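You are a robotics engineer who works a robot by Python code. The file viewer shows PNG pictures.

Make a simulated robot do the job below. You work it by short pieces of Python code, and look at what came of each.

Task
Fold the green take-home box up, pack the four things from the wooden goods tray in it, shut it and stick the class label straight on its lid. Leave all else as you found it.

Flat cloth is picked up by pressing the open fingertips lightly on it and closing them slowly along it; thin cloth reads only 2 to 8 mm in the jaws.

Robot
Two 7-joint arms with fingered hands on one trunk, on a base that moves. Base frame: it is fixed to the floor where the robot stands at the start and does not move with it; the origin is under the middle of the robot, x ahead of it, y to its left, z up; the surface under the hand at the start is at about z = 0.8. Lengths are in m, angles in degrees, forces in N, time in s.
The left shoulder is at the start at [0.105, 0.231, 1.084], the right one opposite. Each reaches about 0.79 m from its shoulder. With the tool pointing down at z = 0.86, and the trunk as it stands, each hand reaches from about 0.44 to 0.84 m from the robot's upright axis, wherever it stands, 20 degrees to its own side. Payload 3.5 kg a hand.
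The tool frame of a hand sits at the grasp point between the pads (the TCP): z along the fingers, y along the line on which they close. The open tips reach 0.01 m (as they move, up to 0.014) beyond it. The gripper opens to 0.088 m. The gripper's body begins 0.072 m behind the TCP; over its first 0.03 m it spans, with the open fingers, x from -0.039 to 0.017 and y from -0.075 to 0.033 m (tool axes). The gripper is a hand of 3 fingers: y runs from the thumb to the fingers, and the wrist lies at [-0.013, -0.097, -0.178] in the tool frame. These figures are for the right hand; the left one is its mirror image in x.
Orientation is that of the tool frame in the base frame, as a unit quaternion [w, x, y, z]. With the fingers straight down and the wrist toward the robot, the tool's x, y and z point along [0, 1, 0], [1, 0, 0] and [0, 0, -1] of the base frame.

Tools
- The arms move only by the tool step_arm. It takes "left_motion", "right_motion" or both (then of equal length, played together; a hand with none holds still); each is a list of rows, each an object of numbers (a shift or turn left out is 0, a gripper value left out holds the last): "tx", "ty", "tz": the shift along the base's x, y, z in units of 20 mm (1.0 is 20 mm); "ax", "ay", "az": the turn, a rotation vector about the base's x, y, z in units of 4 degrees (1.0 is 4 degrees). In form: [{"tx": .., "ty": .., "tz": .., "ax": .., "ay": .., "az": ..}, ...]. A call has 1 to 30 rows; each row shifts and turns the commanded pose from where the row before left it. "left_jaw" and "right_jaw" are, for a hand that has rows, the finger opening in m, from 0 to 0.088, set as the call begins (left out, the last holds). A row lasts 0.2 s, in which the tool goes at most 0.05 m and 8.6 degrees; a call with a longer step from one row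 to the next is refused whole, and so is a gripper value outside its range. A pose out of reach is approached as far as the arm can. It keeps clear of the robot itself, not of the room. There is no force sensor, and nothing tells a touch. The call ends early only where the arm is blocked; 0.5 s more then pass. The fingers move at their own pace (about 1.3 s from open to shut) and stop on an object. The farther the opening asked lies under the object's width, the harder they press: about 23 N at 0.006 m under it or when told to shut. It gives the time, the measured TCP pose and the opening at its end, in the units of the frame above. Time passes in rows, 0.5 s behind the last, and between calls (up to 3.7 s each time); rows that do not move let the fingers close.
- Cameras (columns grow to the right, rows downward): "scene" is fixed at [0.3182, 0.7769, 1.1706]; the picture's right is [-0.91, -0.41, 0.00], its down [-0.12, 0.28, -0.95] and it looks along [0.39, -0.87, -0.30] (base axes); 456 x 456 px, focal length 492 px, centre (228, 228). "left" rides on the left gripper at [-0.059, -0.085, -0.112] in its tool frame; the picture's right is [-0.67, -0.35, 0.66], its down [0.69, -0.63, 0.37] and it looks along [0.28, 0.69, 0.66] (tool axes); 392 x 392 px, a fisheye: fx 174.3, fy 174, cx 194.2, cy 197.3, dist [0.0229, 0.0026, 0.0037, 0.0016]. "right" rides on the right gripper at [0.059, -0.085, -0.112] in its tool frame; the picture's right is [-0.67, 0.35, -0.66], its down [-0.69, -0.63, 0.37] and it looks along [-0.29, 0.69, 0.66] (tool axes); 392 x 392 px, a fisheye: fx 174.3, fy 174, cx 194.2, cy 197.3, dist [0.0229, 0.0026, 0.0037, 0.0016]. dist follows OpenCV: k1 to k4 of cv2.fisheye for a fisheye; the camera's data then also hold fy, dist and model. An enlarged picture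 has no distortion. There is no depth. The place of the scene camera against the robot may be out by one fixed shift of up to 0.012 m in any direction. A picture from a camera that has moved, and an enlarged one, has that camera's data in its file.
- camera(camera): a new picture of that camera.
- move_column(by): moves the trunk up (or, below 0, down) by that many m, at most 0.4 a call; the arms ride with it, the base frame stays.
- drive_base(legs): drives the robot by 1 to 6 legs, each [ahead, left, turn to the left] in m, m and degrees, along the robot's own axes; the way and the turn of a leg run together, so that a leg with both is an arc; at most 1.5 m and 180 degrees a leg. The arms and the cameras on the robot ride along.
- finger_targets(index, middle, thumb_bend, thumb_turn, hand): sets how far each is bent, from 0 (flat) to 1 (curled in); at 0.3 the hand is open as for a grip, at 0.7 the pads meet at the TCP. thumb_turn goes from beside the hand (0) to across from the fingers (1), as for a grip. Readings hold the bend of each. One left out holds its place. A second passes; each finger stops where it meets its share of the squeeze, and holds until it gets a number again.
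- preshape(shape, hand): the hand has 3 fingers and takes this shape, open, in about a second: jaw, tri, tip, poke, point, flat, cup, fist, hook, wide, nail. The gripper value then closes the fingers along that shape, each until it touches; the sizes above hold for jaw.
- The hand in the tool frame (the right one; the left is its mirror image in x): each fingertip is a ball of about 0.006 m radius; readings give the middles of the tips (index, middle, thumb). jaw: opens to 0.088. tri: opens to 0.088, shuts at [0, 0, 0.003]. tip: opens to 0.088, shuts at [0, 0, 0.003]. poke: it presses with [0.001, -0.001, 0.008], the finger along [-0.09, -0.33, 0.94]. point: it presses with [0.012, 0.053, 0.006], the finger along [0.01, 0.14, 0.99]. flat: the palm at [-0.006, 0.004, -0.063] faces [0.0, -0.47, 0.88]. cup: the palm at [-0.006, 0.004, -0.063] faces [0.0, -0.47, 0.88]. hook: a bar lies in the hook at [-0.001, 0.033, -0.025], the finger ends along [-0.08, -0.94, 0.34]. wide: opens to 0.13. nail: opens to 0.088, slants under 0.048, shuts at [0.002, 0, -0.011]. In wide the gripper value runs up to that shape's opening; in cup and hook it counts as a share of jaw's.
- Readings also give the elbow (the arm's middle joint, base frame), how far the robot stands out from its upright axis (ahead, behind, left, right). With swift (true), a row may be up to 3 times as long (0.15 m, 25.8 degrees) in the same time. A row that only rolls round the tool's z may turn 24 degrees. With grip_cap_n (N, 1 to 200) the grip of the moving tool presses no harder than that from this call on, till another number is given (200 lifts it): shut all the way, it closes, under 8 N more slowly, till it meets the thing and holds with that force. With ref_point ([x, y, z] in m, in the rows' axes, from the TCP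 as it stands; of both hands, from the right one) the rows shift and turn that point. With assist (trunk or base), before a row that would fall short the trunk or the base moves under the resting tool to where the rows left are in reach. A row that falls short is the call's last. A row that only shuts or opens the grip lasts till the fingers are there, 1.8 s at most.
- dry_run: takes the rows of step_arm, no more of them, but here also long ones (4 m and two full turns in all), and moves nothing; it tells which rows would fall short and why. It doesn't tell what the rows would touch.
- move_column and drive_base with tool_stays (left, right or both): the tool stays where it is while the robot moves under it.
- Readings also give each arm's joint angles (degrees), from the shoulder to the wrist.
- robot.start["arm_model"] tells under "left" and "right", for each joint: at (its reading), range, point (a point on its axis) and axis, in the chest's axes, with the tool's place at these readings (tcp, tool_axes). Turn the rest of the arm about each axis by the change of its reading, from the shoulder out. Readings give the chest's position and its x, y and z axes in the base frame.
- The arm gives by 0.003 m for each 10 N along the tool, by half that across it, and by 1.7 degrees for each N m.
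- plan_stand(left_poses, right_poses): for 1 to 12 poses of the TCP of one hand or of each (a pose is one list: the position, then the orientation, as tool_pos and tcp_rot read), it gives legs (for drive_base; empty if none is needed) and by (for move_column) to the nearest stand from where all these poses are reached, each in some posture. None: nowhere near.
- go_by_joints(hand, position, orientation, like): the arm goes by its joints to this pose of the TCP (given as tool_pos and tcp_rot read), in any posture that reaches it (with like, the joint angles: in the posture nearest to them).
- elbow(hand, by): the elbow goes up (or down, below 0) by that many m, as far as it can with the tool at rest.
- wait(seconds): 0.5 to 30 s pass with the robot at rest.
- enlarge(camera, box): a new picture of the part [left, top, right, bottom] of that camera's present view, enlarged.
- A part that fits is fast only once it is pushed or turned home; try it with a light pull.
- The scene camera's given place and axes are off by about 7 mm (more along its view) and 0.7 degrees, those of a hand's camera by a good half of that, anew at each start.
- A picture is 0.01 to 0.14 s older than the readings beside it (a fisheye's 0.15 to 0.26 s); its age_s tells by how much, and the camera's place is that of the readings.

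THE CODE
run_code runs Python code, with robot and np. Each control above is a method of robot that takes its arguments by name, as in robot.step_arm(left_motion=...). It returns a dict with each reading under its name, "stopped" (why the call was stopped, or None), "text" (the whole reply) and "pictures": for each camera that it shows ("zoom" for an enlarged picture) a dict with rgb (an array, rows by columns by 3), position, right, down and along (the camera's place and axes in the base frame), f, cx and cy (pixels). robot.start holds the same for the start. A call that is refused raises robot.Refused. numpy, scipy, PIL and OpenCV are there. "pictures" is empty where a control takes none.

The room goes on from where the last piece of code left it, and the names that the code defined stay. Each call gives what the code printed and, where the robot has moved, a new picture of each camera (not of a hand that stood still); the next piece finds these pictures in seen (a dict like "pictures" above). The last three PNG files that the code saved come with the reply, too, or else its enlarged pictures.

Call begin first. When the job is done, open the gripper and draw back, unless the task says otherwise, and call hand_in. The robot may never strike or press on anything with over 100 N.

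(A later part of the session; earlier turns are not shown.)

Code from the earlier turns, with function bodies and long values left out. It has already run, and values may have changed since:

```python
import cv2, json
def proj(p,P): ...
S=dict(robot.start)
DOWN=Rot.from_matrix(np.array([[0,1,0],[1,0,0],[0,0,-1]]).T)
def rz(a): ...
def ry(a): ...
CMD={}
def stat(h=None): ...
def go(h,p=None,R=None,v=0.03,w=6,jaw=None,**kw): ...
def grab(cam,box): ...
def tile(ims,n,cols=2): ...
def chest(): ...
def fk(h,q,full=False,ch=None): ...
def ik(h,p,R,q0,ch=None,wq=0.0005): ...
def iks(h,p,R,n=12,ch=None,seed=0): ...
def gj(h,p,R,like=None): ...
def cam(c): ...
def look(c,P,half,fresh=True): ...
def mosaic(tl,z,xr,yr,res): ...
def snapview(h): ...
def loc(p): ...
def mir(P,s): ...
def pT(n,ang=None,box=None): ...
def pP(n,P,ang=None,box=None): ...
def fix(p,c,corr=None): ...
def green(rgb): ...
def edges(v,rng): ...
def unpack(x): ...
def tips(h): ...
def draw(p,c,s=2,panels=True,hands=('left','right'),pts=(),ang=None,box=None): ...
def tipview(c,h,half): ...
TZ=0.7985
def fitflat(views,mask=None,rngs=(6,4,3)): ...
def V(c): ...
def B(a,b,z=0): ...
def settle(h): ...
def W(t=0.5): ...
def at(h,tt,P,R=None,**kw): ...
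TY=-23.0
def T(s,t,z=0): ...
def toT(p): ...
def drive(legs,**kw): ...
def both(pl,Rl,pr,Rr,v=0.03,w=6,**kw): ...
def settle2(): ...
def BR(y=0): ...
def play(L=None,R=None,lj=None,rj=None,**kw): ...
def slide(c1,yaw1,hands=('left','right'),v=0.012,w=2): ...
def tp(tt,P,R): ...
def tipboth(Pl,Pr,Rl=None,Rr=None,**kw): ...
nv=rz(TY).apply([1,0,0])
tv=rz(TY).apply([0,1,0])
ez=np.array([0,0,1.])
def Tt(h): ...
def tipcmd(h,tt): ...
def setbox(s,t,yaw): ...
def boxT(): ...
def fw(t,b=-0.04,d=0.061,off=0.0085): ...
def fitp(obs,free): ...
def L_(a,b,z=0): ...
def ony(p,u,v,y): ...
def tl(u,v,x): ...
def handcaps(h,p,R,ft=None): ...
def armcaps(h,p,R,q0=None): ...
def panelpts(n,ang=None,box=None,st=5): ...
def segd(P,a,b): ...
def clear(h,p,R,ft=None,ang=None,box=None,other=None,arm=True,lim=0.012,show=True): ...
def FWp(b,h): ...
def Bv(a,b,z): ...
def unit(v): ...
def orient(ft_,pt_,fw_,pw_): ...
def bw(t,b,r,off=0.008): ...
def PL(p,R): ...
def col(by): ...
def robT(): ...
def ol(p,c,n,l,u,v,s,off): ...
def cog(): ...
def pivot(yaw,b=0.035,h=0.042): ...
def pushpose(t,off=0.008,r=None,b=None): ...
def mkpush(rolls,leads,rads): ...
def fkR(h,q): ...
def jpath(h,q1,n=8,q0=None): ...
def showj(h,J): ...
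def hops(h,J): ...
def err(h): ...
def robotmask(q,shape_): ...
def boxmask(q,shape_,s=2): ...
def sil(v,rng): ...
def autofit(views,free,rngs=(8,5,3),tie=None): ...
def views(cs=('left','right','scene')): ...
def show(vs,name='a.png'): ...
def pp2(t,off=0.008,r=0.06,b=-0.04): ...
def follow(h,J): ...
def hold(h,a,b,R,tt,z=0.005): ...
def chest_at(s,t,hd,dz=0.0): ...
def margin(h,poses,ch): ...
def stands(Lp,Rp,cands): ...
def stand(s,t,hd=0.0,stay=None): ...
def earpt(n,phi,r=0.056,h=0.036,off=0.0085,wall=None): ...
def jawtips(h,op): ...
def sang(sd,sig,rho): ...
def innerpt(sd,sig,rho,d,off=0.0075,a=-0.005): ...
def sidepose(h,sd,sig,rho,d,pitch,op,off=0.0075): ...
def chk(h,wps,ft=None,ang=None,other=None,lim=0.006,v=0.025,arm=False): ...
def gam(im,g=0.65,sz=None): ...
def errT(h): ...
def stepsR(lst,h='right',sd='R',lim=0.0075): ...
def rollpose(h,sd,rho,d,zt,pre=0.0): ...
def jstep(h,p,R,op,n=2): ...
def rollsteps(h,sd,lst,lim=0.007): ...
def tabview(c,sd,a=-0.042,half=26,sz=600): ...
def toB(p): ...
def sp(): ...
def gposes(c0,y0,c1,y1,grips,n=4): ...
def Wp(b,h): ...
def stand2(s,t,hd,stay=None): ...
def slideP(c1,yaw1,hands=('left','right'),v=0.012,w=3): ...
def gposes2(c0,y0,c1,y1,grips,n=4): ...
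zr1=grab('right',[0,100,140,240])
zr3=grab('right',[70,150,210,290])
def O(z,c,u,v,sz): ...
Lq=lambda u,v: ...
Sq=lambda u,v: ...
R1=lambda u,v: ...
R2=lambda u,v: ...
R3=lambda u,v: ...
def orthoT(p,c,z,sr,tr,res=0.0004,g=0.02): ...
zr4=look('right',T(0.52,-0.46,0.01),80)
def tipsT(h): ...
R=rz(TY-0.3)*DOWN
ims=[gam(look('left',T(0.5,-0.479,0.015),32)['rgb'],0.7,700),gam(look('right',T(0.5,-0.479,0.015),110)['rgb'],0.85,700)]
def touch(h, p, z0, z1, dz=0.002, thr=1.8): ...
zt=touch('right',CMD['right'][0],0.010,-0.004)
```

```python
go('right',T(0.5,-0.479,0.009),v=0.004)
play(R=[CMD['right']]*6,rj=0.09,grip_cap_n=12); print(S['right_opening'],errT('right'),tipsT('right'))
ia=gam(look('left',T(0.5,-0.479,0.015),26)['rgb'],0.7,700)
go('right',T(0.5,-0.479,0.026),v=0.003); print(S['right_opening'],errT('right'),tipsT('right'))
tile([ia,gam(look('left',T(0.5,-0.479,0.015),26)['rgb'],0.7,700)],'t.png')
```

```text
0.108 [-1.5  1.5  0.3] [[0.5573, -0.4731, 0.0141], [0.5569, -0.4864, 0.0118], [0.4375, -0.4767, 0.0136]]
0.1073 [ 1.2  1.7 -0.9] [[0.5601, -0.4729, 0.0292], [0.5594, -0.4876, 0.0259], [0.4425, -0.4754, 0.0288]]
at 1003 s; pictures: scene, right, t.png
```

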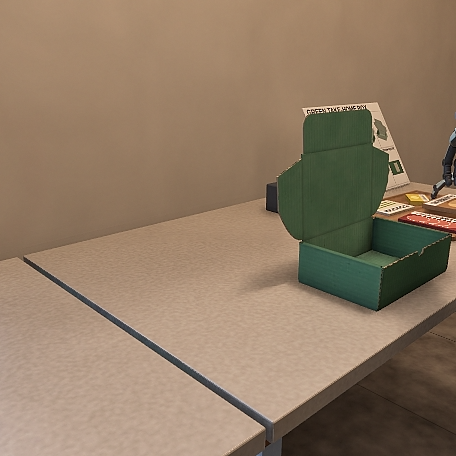

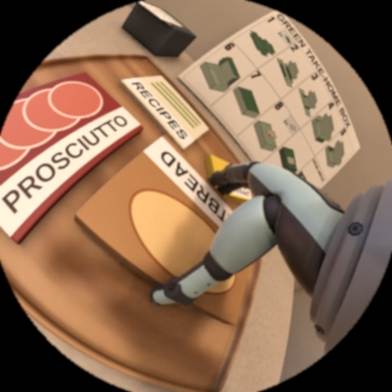

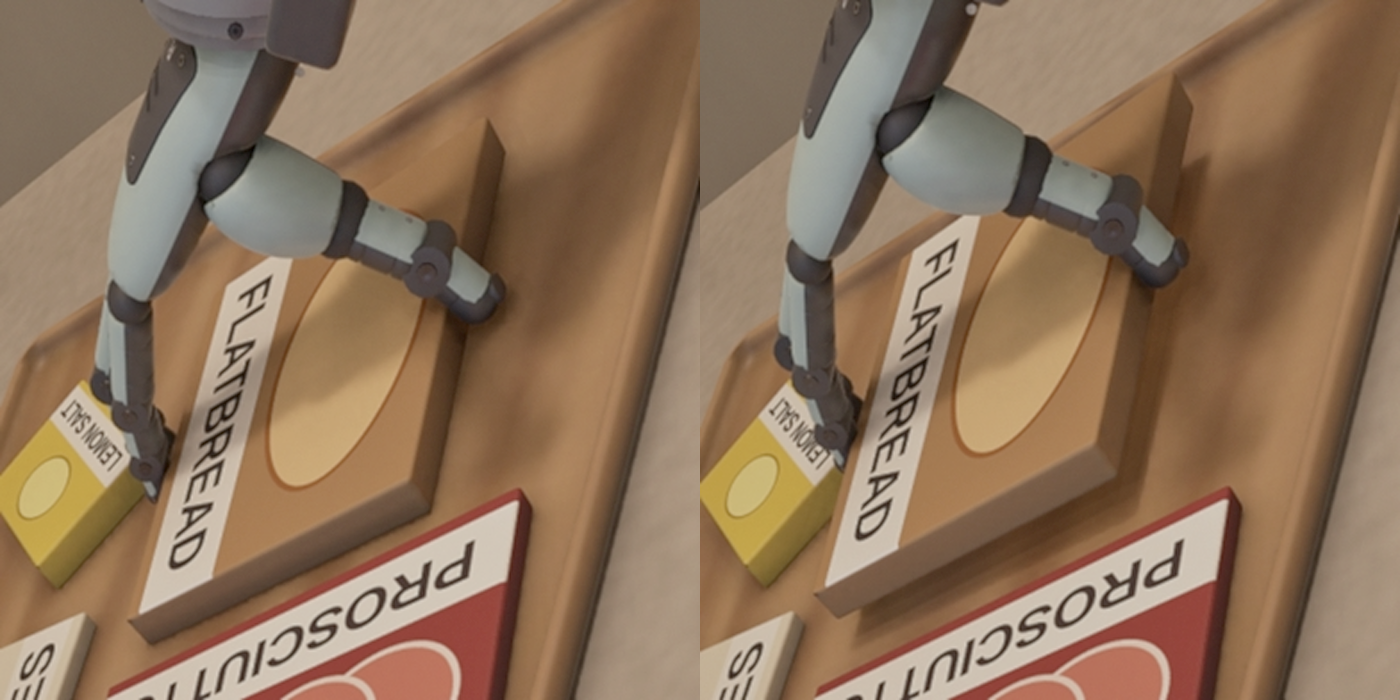

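```python
a=grab('right',[60,130,260,330]); W(4); b=grab('right',[60,130,260,330]); print(S['right_opening'])
d=np.abs(a['rgb'].astype(int)-b['rgb']).astype(np.uint8)*3
tile([gam(a['rgb'],0.9,500),gam(b['rgb'],0.9,500),cv2.resize(d,(500,500))],'t.png',3)
stands(None,[(B(0,0,0.012),BR(0)),(B(0,0,0.12),BR(0))],[(-0.17,-0.1,0),(-0.17,0.0,0),(-0.17,0.08,0),(-0.2,0.08,0)])
```

```text
0.1045
(-0.17, -0.1, 0) L  R (23, (0, 2))
(-0.17, 0.0, 0) L  R (42, (0, 2))
(-0.17, 0.08, 0) L  R (42, (1, 6))
(-0.2, 0.08, 0) L  R (47, (1, 6))
at 1007 s; pictures: scene, t.png
```

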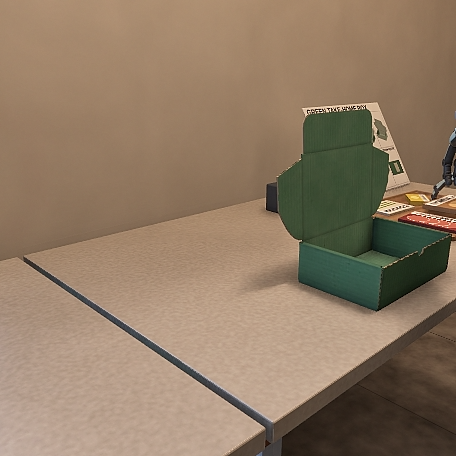

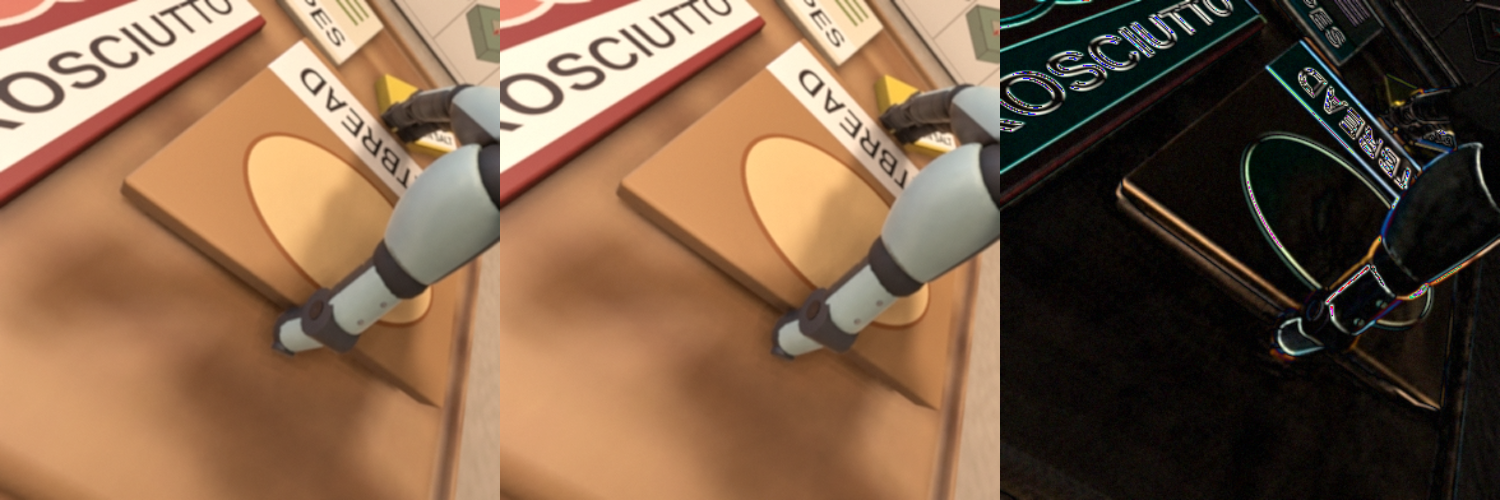

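```python
ia=gam(look('left',T(0.46,-0.479,0.025),14)['rgb'],0.7,700); print(S['right_opening'],S['right_fingertips'])
W(4); ib=gam(look('left',T(0.46,-0.479,0.025),14)['rgb'],0.7,700); print(S['right_opening'],S['right_fingertips'])
tile([ia,ib],'t.png')
```

```text
0.1045 [[0.0054, 0.0573, -0.0034], [-0.0087, 0.057, -0.0004], [-0.0002, -0.0611, -0.0034]]
0.1045 [[0.0054, 0.0573, -0.0034], [-0.0087, 0.057, -0.0004], [0.0, -0.0604, -0.0037]]
at 1011 s; pictures: scene, t.png
```

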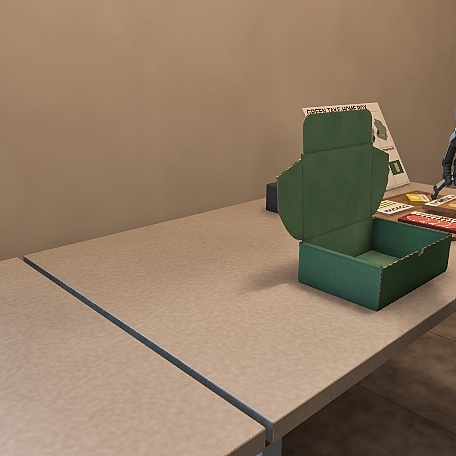

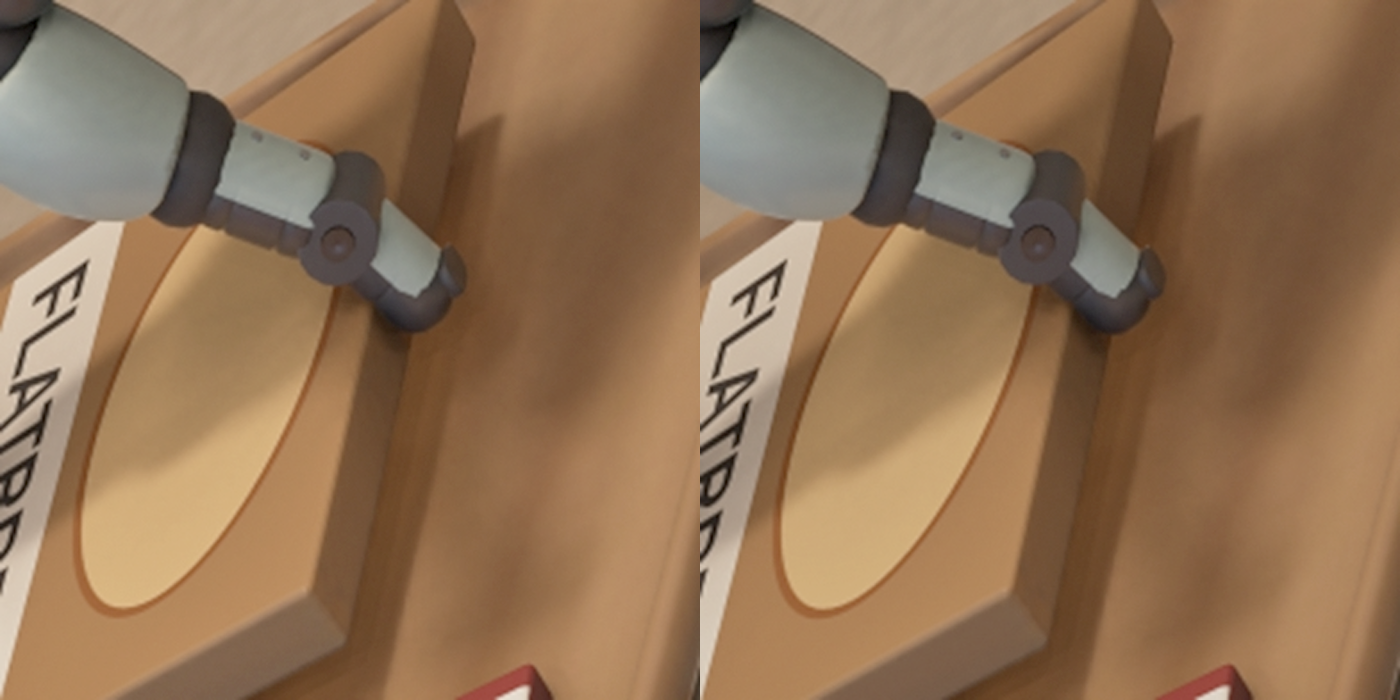

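```python
both(T(0.30,0.06,0.16),rz(TY-50)*DOWN,T(0.46,-0.46,0.045),None,v=0.015)
stand2(-0.17,-0.04,0)
print(tipsT('right'),S['right_opening'])
go('right',T(0.41,-0.16,0.10),BR(0),v=0.015)
go('right',B(-0.008,0.005,0.10),v=0.02); go('right',B(0.0,0.005,0.09),v=0.01); settle('right')
vs=views(); autofit(vs,['x','y','yaw','back','lid'],rngs=(5,3)); show(vs); print(S['right_opening'])
```

```text
None [-0.1701, 0.0322, -22.9]
robot T (array([-0.169, -0.037]), 0.1)
[[0.5173, -0.2385, 0.0488], [0.5168, -0.2526, 0.0458], [0.4005, -0.2409, 0.05]] 0.1045
fit {'x': 0.4109, 'y': -0.1075, 'yaw': -23.1, 'back': 87.6, 'lid': -2.0} [0.4203 0.0616] med 0.71 {'base': 91, 'front': 82, 'back': 9, 'lid': 1, 'tuck': 49, 'feL': 16, 'beL': 10, 'sideL': 40, 'spineL': 14, 'innerL': 5, 'dustL': 28, 'feR': 24, 'sideR': 40, 'spineR': 18, 'innerR': 9}
0.1045
at 1022 s; pictures: scene, right, left, a.png
```

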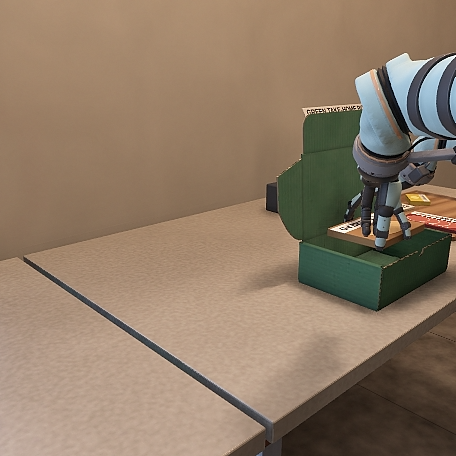

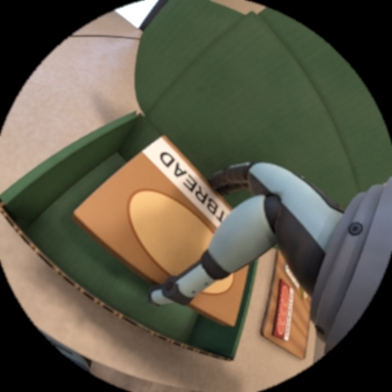

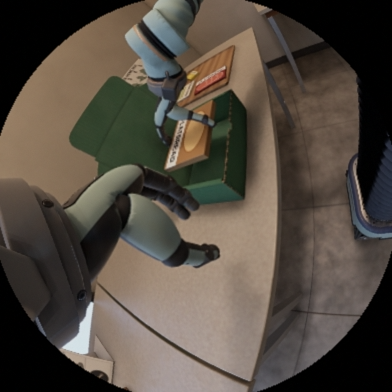

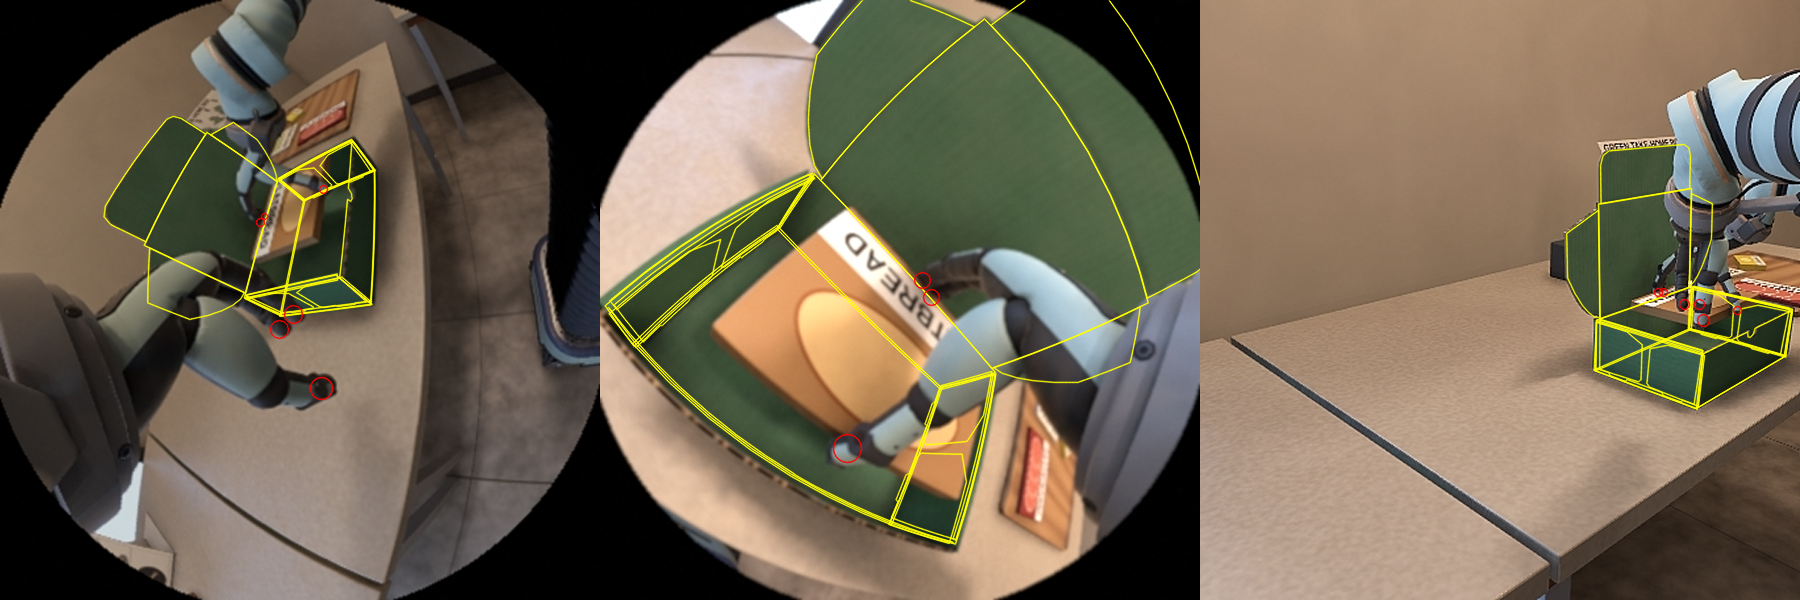

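```python
go('right',B(0.002,0.005,0.02),v=0.008); print(errT('right'))
zt=touch('right',CMD['right'][0],0.012,0.004,thr=1.2)
play(R=[CMD['right']]*4,rj=0.115); print(S['right_opening'],tipsT('right'))
go('right',B(0.0,0.005,0.03),v=0.005); go('right',B(-0.002,0.005,0.11),v=0.015)
```

```text
[-2.3  0.8  1.4]
0.0120 [-1.2  1.9  0.6] [0.0161, 0.0131, 0.0164]
0.0100 [-0.5  1.4  2.5] [0.016, 0.013, 0.0155]
0.1159 [[0.4845, 0.0731, 0.0188], [0.4854, 0.0595, 0.0168], [0.3574, 0.0669, 0.0188]]
at 1030 s; pictures: scene, right
```

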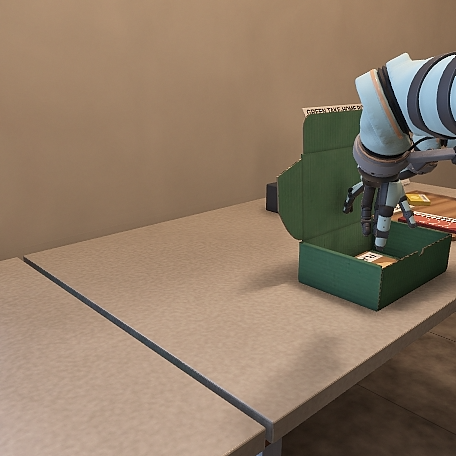

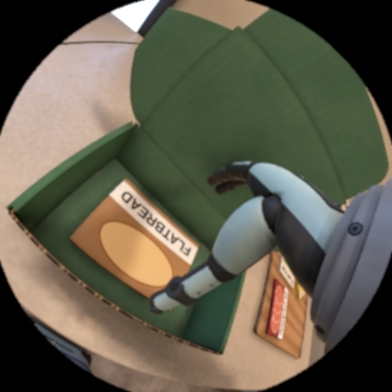

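```python
go('right',B(-0.02,-0.10,0.12),v=0.02)
go('right',T(0.42,-0.22,0.11),rz(TY+45)*DOWN,jaw=0.106)
stand2(-0.15,-0.15,0)
go('right',T(0.4845,-0.337,0.07),rz(TY+91)*DOWN); settle('right'); stat()
z=look('right',T(0.49,-0.335,0.01),95)
tile([orthoT(z,'right',0.012,(0.38,0.70),(-0.46,-0.24)),orthoT(zr1,'right',0.012,(0.38,0.70),(-0.46,-0.24))],'t.png')
```

```text
None [-0.1986, -0.0766, -22.6]
robot T (array([-0.153, -0.148]), 0.4)
left pos [0.3596 0.0266 0.957 ] err mm [ 0.   0.4 -0.1] rot err [0. 0. 0.] open 0.0396 jaw q [74.3, 105.9, -56.8, 116.9, 135.3, -58.6, -8.1]
right pos [ 0.3131 -0.5002  0.869 ] err mm [-1.2 -0.7  0.5] rot err [-0.   0.  -0.1] open 0.1063 wide q [85.4, 50.5, -59.2, 56.5, 144.2, -93.7, -42.8]
at 1040 s; pictures: scene, right, left, t.png
```

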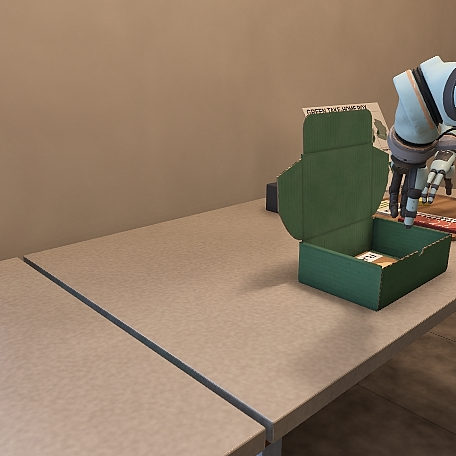

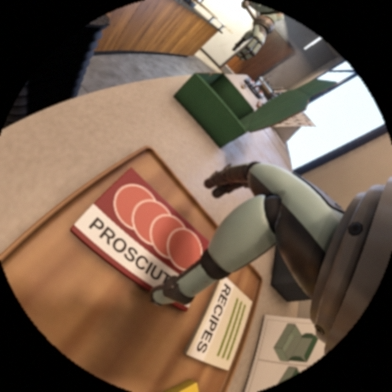

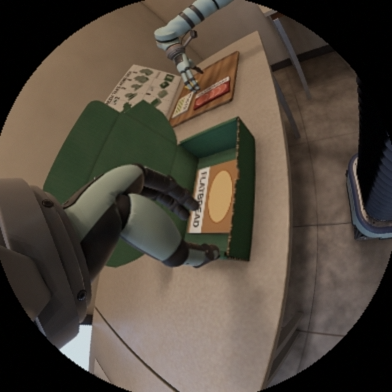

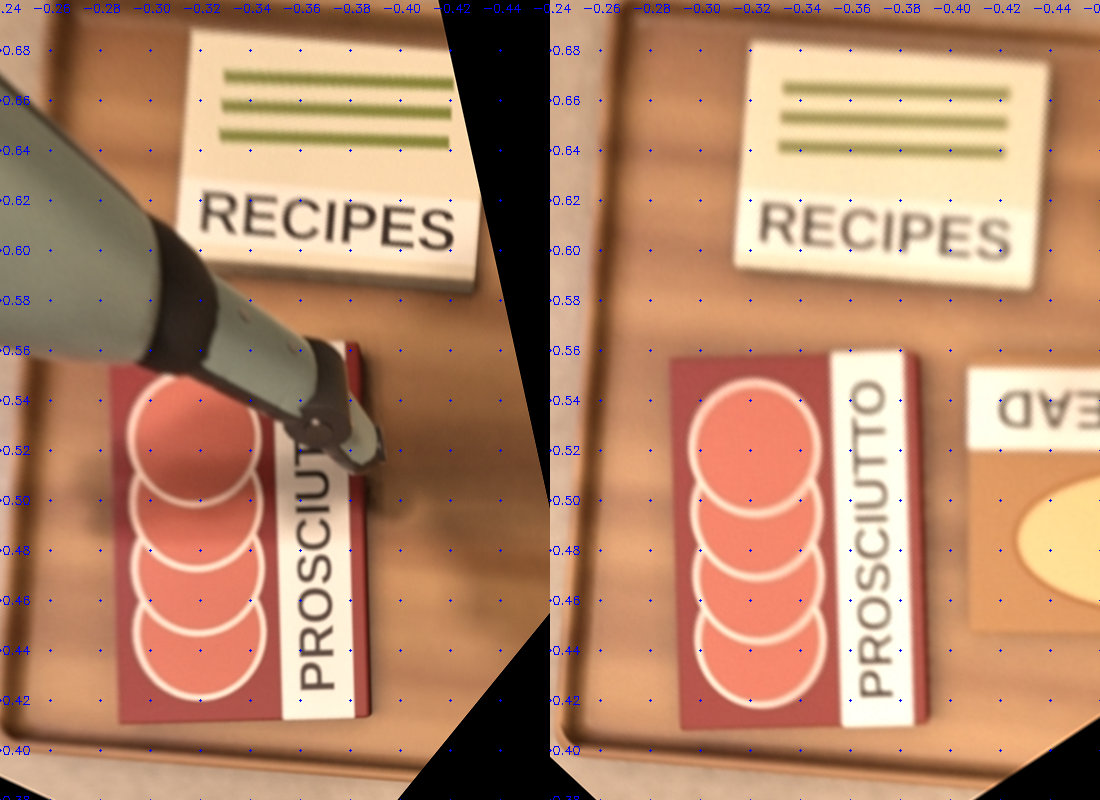

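```python
R=rz(TY+91.5)*DOWN
go('right',T(0.4845,-0.335,0.022),R,jaw=0.109,v=0.01); settle('right'); print(S['right_opening'],tipsT('right'))
zt=touch('right',CMD['right'][0],0.012,0.002,thr=1.8); print(zt)
p=CMD['right'][0].copy(); p[2]=TZ+zt+0.0035
go('right',p,v=0.004)
play(R=[CMD['right']]*6,rj=0.08,grip_cap_n=12); print(S['right_opening'],errT('right'),tipsT('right'))
ia=gam(look('right',T(0.47,-0.335,0.015),95)['rgb'],0.85,700)
go('right',p+0.016*ez,v=0.003); W(1.5); print(S['right_opening'],errT('right'),tipsT('right'))
tile([ia,gam(look('right',T(0.47,-0.335,0.03),95)['rgb'],0.85,700),gam(look('left',T(0.485,-0.335,0.02),24)['rgb'],0.7,700)],'t.png')
```

```text
0.1103 [[0.4782, -0.2747, 0.0261], [0.4922, -0.2733, 0.0248], [0.4866, -0.393, 0.027]]
0.0120 [-1.1  0.3 -2.1] [0.0138, 0.0125, 0.0147]
0.0100 [-1.1  0.1 -1.9] [0.0122, 0.011, 0.0127]
0.0080 [-1.1 -0.  -0.2] [0.0122, 0.0108, 0.0124]
0.0060 [-2.  -0.7  2.5] [0.013, 0.0116, 0.013]
0.0085
0.0986 [-1.1  0.3  1.5] [[0.4759, -0.2812, 0.014], [0.49, -0.2806, 0.013], [0.4845, -0.3892, 0.0142]]
0.0965 [ 0.7 -0.1  0.9] [[0.477, -0.2826, 0.029], [0.4931, -0.2816, 0.0271], [0.4871, -0.3902, 0.0304]]
at 1050 s; pictures: scene, right, t.png
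```

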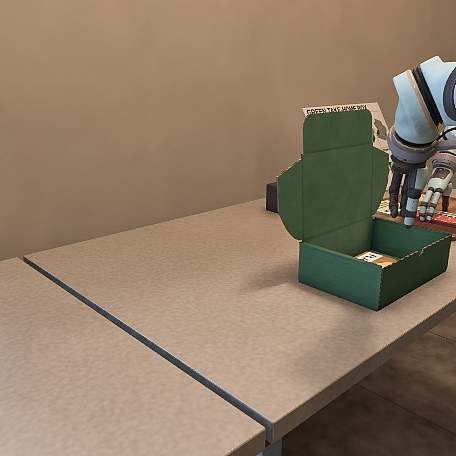

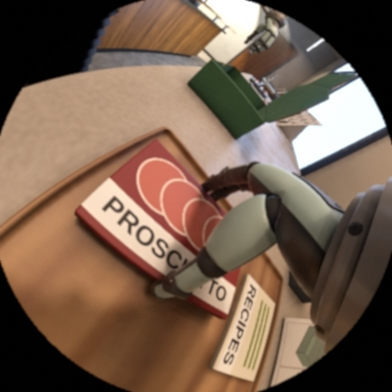

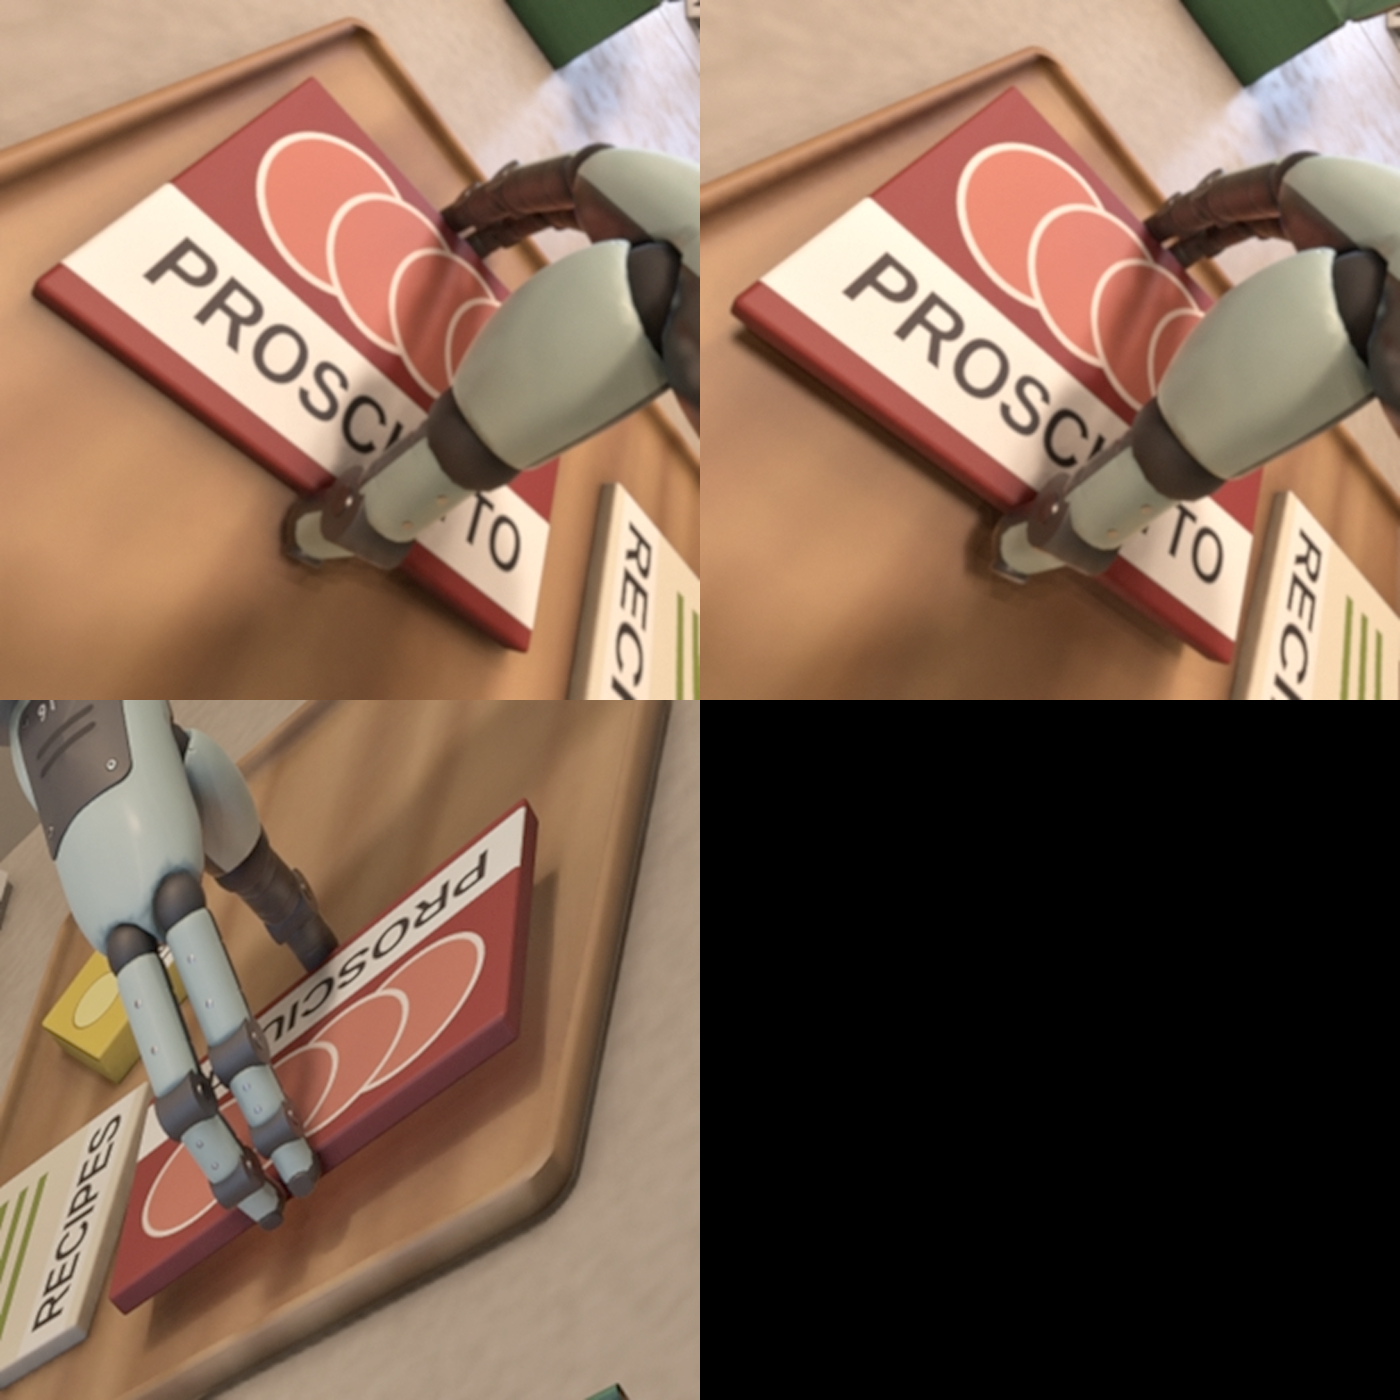

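```python
go('right',CMD['right'][0]+0.017*ez,v=0.008)
go('right',T(0.44,-0.33,0.045),BR(0),v=0.015,w=4)
stand2(-0.17,-0.04,0); print(S['right_opening'],tipsT('right'))
go('right',T(0.41,-0.16,0.10),BR(0),v=0.015)
go('right',B(-0.008,0.002,0.10),v=0.02); go('right',B(0.0,0.002,0.09),v=0.01)
ia=gam(cam('right')['rgb'],0.8,600)
go('right',B(0.001,0.002,0.034),v=0.008); settle('right'); print(S['right_opening'])
zt=touch('right',CMD['right'][0],0.028,0.018,thr=1.5)
ib=gam(cam('right')['rgb'],0.8,600)
play(R=[CMD['right']]*4,rj=0.108); print(S['right_opening'],tipsT('right'))
go('right',B(0.0,0.002,0.045),v=0.005); go('right',B(-0.002,0.002,0.11),v=0.015)
tile([ia,ib],'t.png')
```

```text
None [-0.1718, 0.0314, -22.8]
robot T (array([-0.17 , -0.038]), 0.2)
0.0957 [[0.4755, -0.2151, 0.0448], [0.4758, -0.2308, 0.0424], [0.3679, -0.2219, 0.0454]]
0.0967
0.0280 [-0.6 -0.4 -0.3] [0.0279, 0.0266, 0.0286]
0.0260 [-0.1 -0.8 -0.4] [0.0258, 0.0245, 0.0265]
0.0240 [ 0.9 -0.1  0.9] [0.0253, 0.024, 0.0257]
0.0220 [1.2 0.1 2.4] [0.0248, 0.023, 0.0252]
0.1064 [[0.481, 0.0678, 0.0249], [0.4821, 0.0525, 0.0232], [0.3618, 0.0625, 0.0246]]
at 1072 s; pictures: scene, right, left, t.png
```

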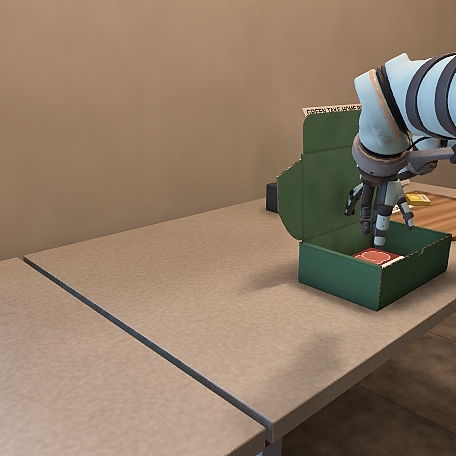

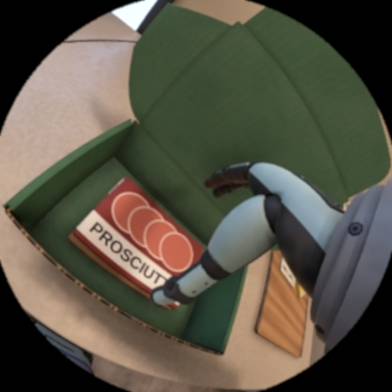

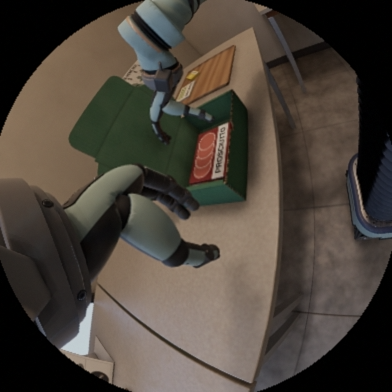

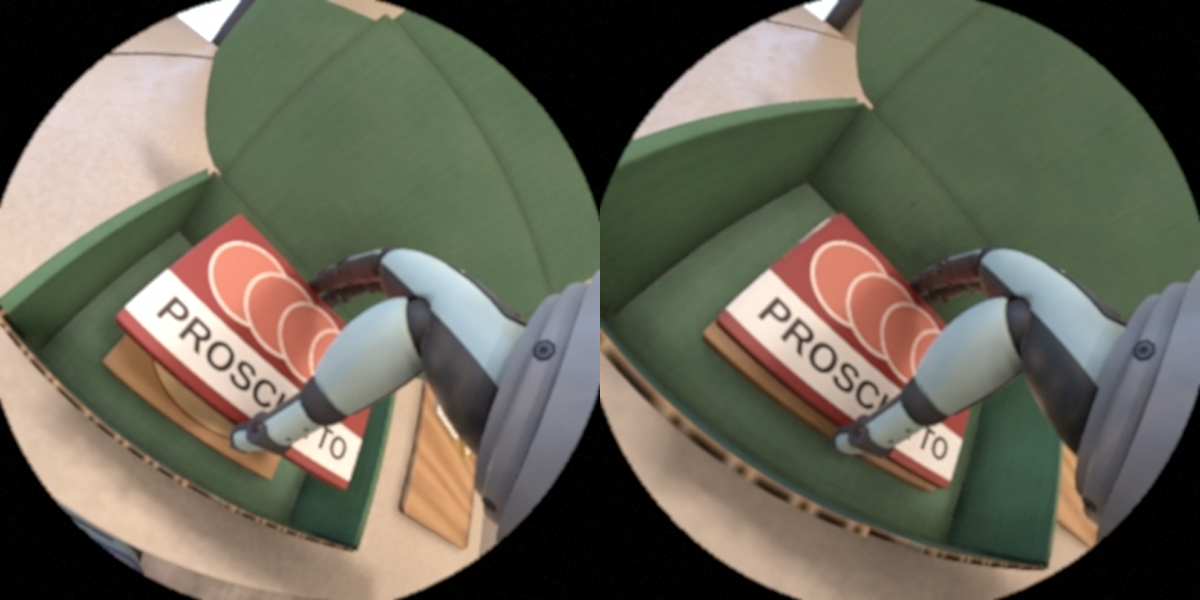

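```python
go('right',B(-0.02,-0.10,0.12),v=0.02)
go('right',T(0.45,-0.22,0.11),rz(TY)*DOWN,jaw=0.106)
stand2(-0.11,-0.17,0)
go('right',T(0.60,-0.377,0.06),rz(TY-4.3)*ry(8)*DOWN); settle('right'); stat()
z=look('right',T(0.64,-0.36,0.01),70)
tile([orthoT(z,'right',0.010,(0.56,0.74),(-0.48,-0.26),res=0.0003),gam(z['rgb'],0.9,733),gam(look('left',T(0.66,-0.377,0.02),24)['rgb'],0.7,733)],'t.png')
```

```text
None [-0.1652, -0.1125, -23.0]
robot T (array([-0.108, -0.168]), 0.0)
left pos [ 0.391  -0.013   0.9579] err mm [ 1.2 -0.8  1.3] rot err [0. 0. 0.] open 0.0396 jaw q [74.5, 106.0, -56.7, 117.0, 135.5, -58.7, -8.0]
right pos [ 0.4079 -0.5802  0.8607] err mm [2.9 1.3 2.2] rot err [-0.3 -0.1  0. ] open 0.1069 wide q [93.3, 48.4, -73.5, 63.7, 92.1, -76.0, 65.7]
at 1080 s; pictures: scene, right, left, t.png
```

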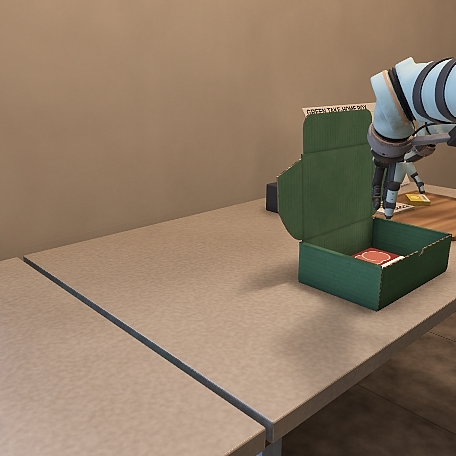

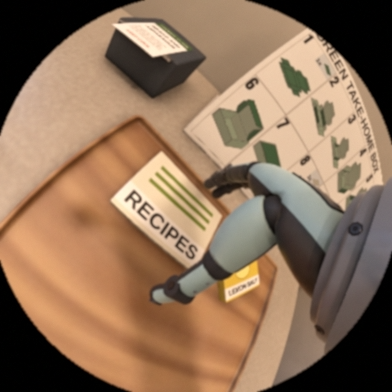

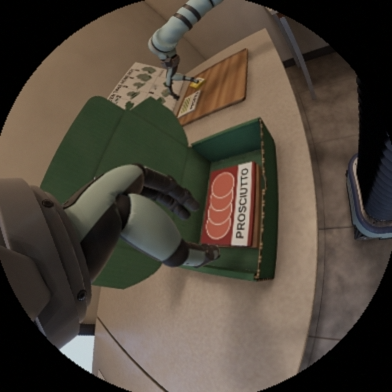

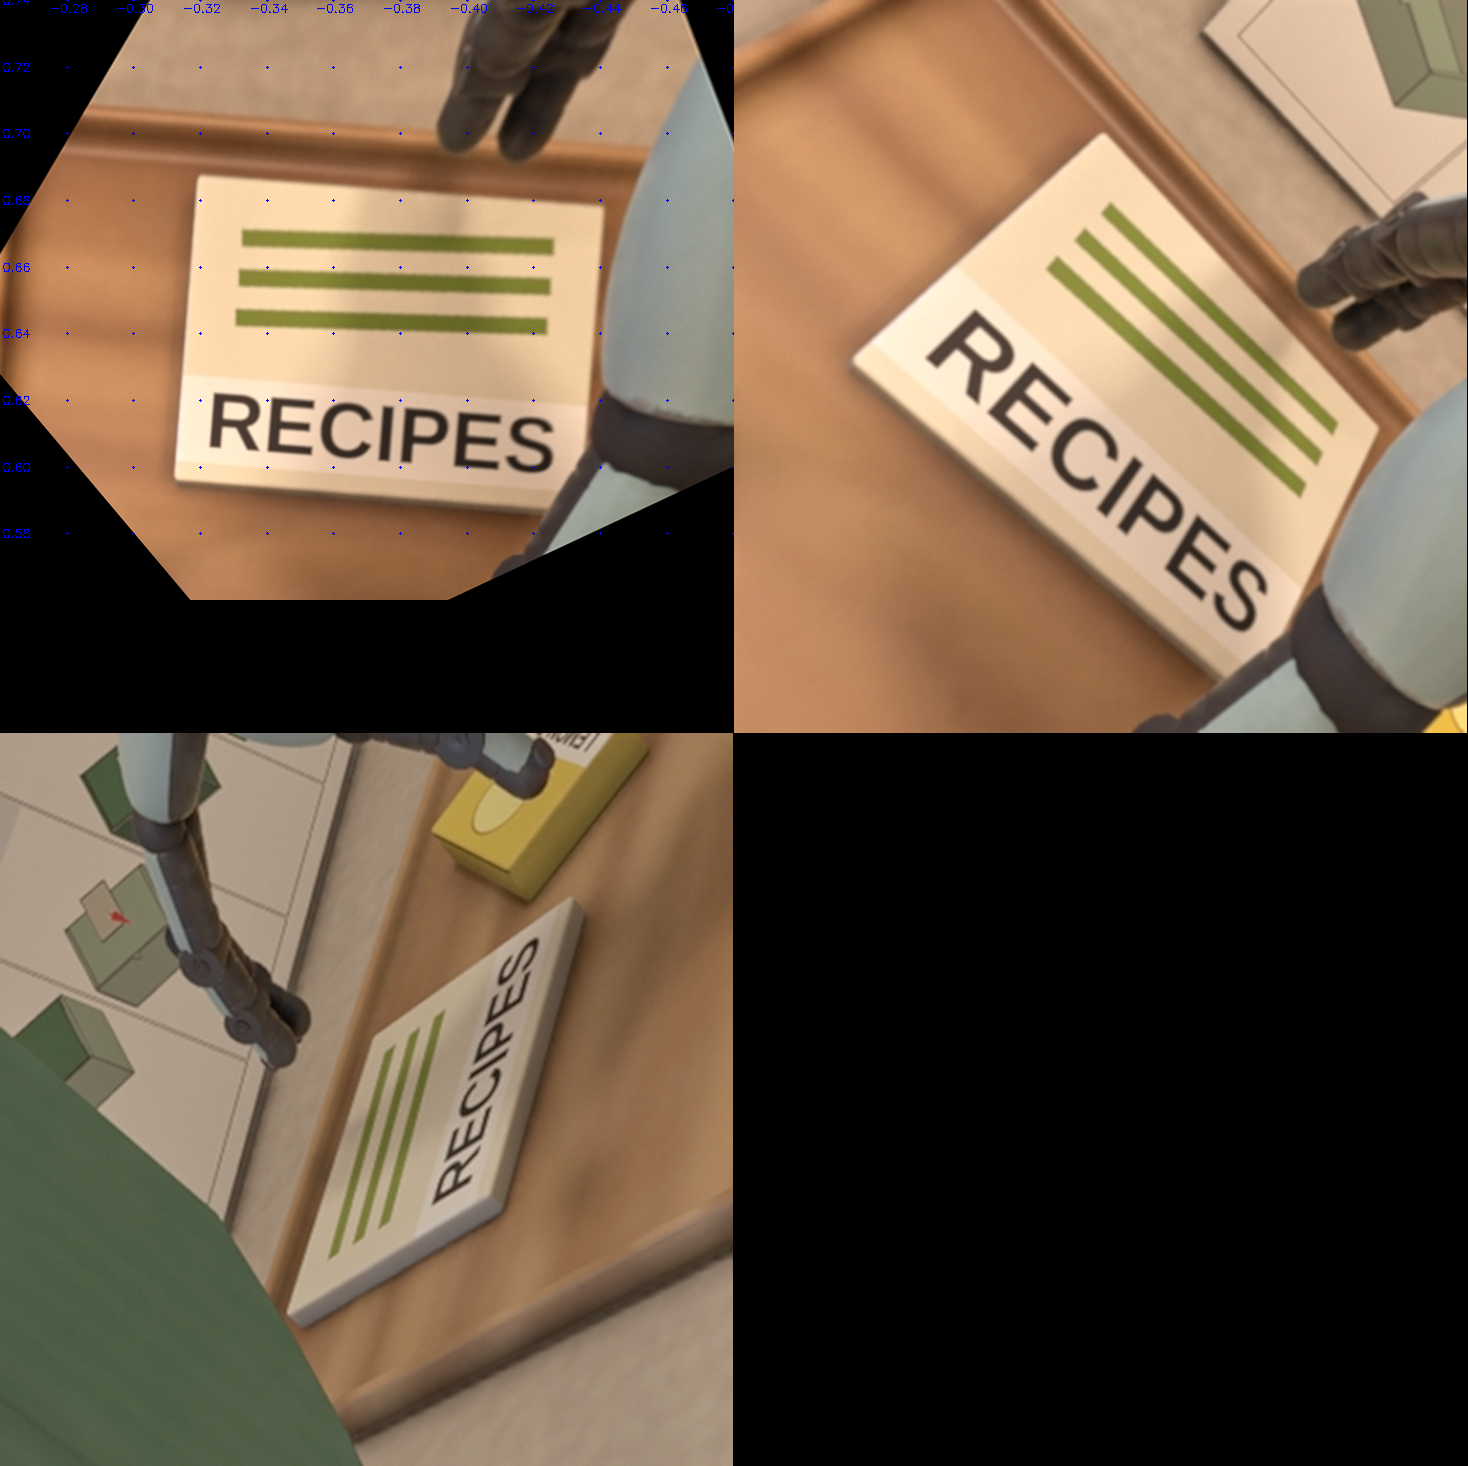

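```python
R=rz(TY-4.3)*DOWN
go('right',T(0.633,-0.375,0.024),R,jaw=0.101,v=0.01); settle('right'); print(S['right_opening'],tipsT('right'))
ia=gam(look('left',T(0.67,-0.377,0.015),14)['rgb'],0.7,700)
zt=touch('right',CMD['right'][0],0.018,0.004,thr=1.8); print(zt,tipsT('right'))
tile([ia,gam(look('left',T(0.67,-0.377,0.015),14)['rgb'],0.7,700)],'t.png')
```

```text
0.0996 [[0.6892, -0.3753, 0.0259], [0.6881, -0.3893, 0.0255], [0.5756, -0.3708, 0.0263]]
0.0180 [-0.4 -1.3  1.3] [0.0204, 0.02, 0.0208]
0.0160 [-0.  -1.6  2.8] [0.02, 0.0206, 0.0201]
0.0188 [[0.6893, -0.3759, 0.02], [0.6877, -0.3901, 0.0206], [0.5757, -0.3717, 0.0201]]
at 1083 s; pictures: scene, right, t.png
```

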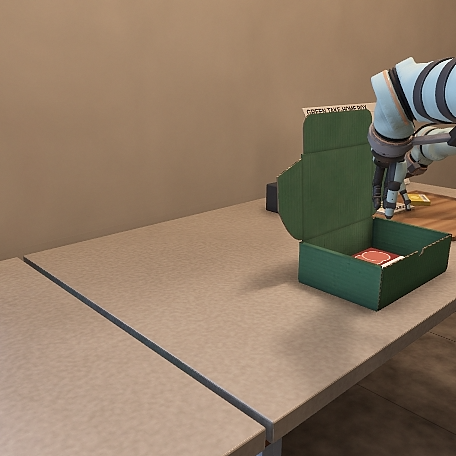

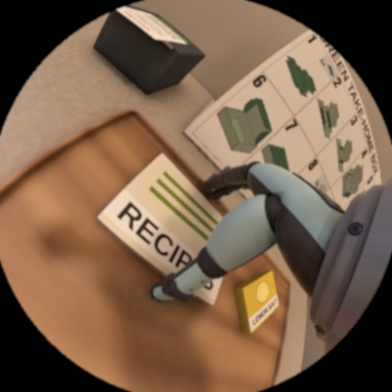

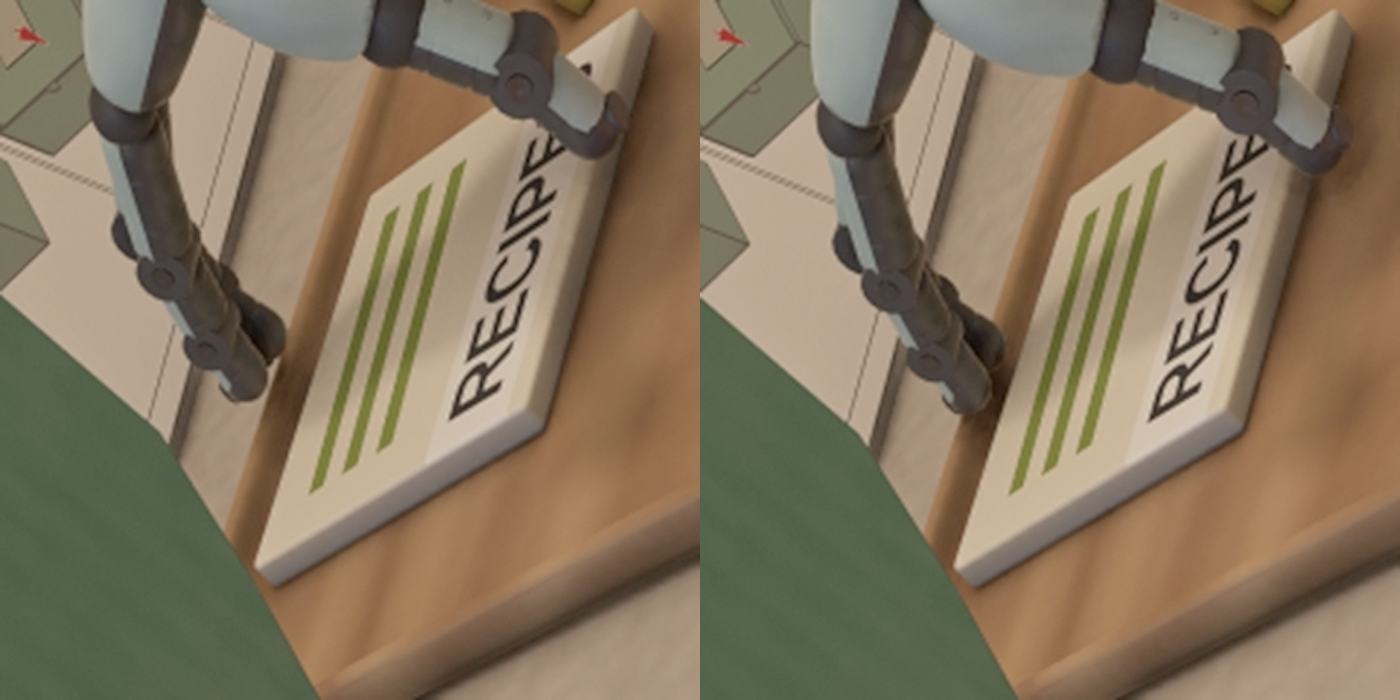

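```python
go('right',T(0.633,-0.375,0.020),v=0.004); go('right',T(0.6285,-0.375,0.020),v=0.004)
ia=gam(look('left',T(0.67,-0.377,0.015),14)['rgb'],0.7,700)
zt=touch('right',CMD['right'][0],0.017,0.004,thr=1.8); print(zt,tipsT('right'))
tile([ia,gam(look('left',T(0.67,-0.377,0.015),14)['rgb'],0.7,700)],'t.png')
```

```text
0.0170 [0.4 0.2 1.4] [0.0201, 0.0197, 0.0204]
0.0150 [ 0.7 -0.3  2.1] [0.0189, 0.0184, 0.019]
0.0171 [[0.6861, -0.3744, 0.0189], [0.6842, -0.3885, 0.0184], [0.5719, -0.3704, 0.019]]
at 1085 s; pictures: scene, right, t.png
```

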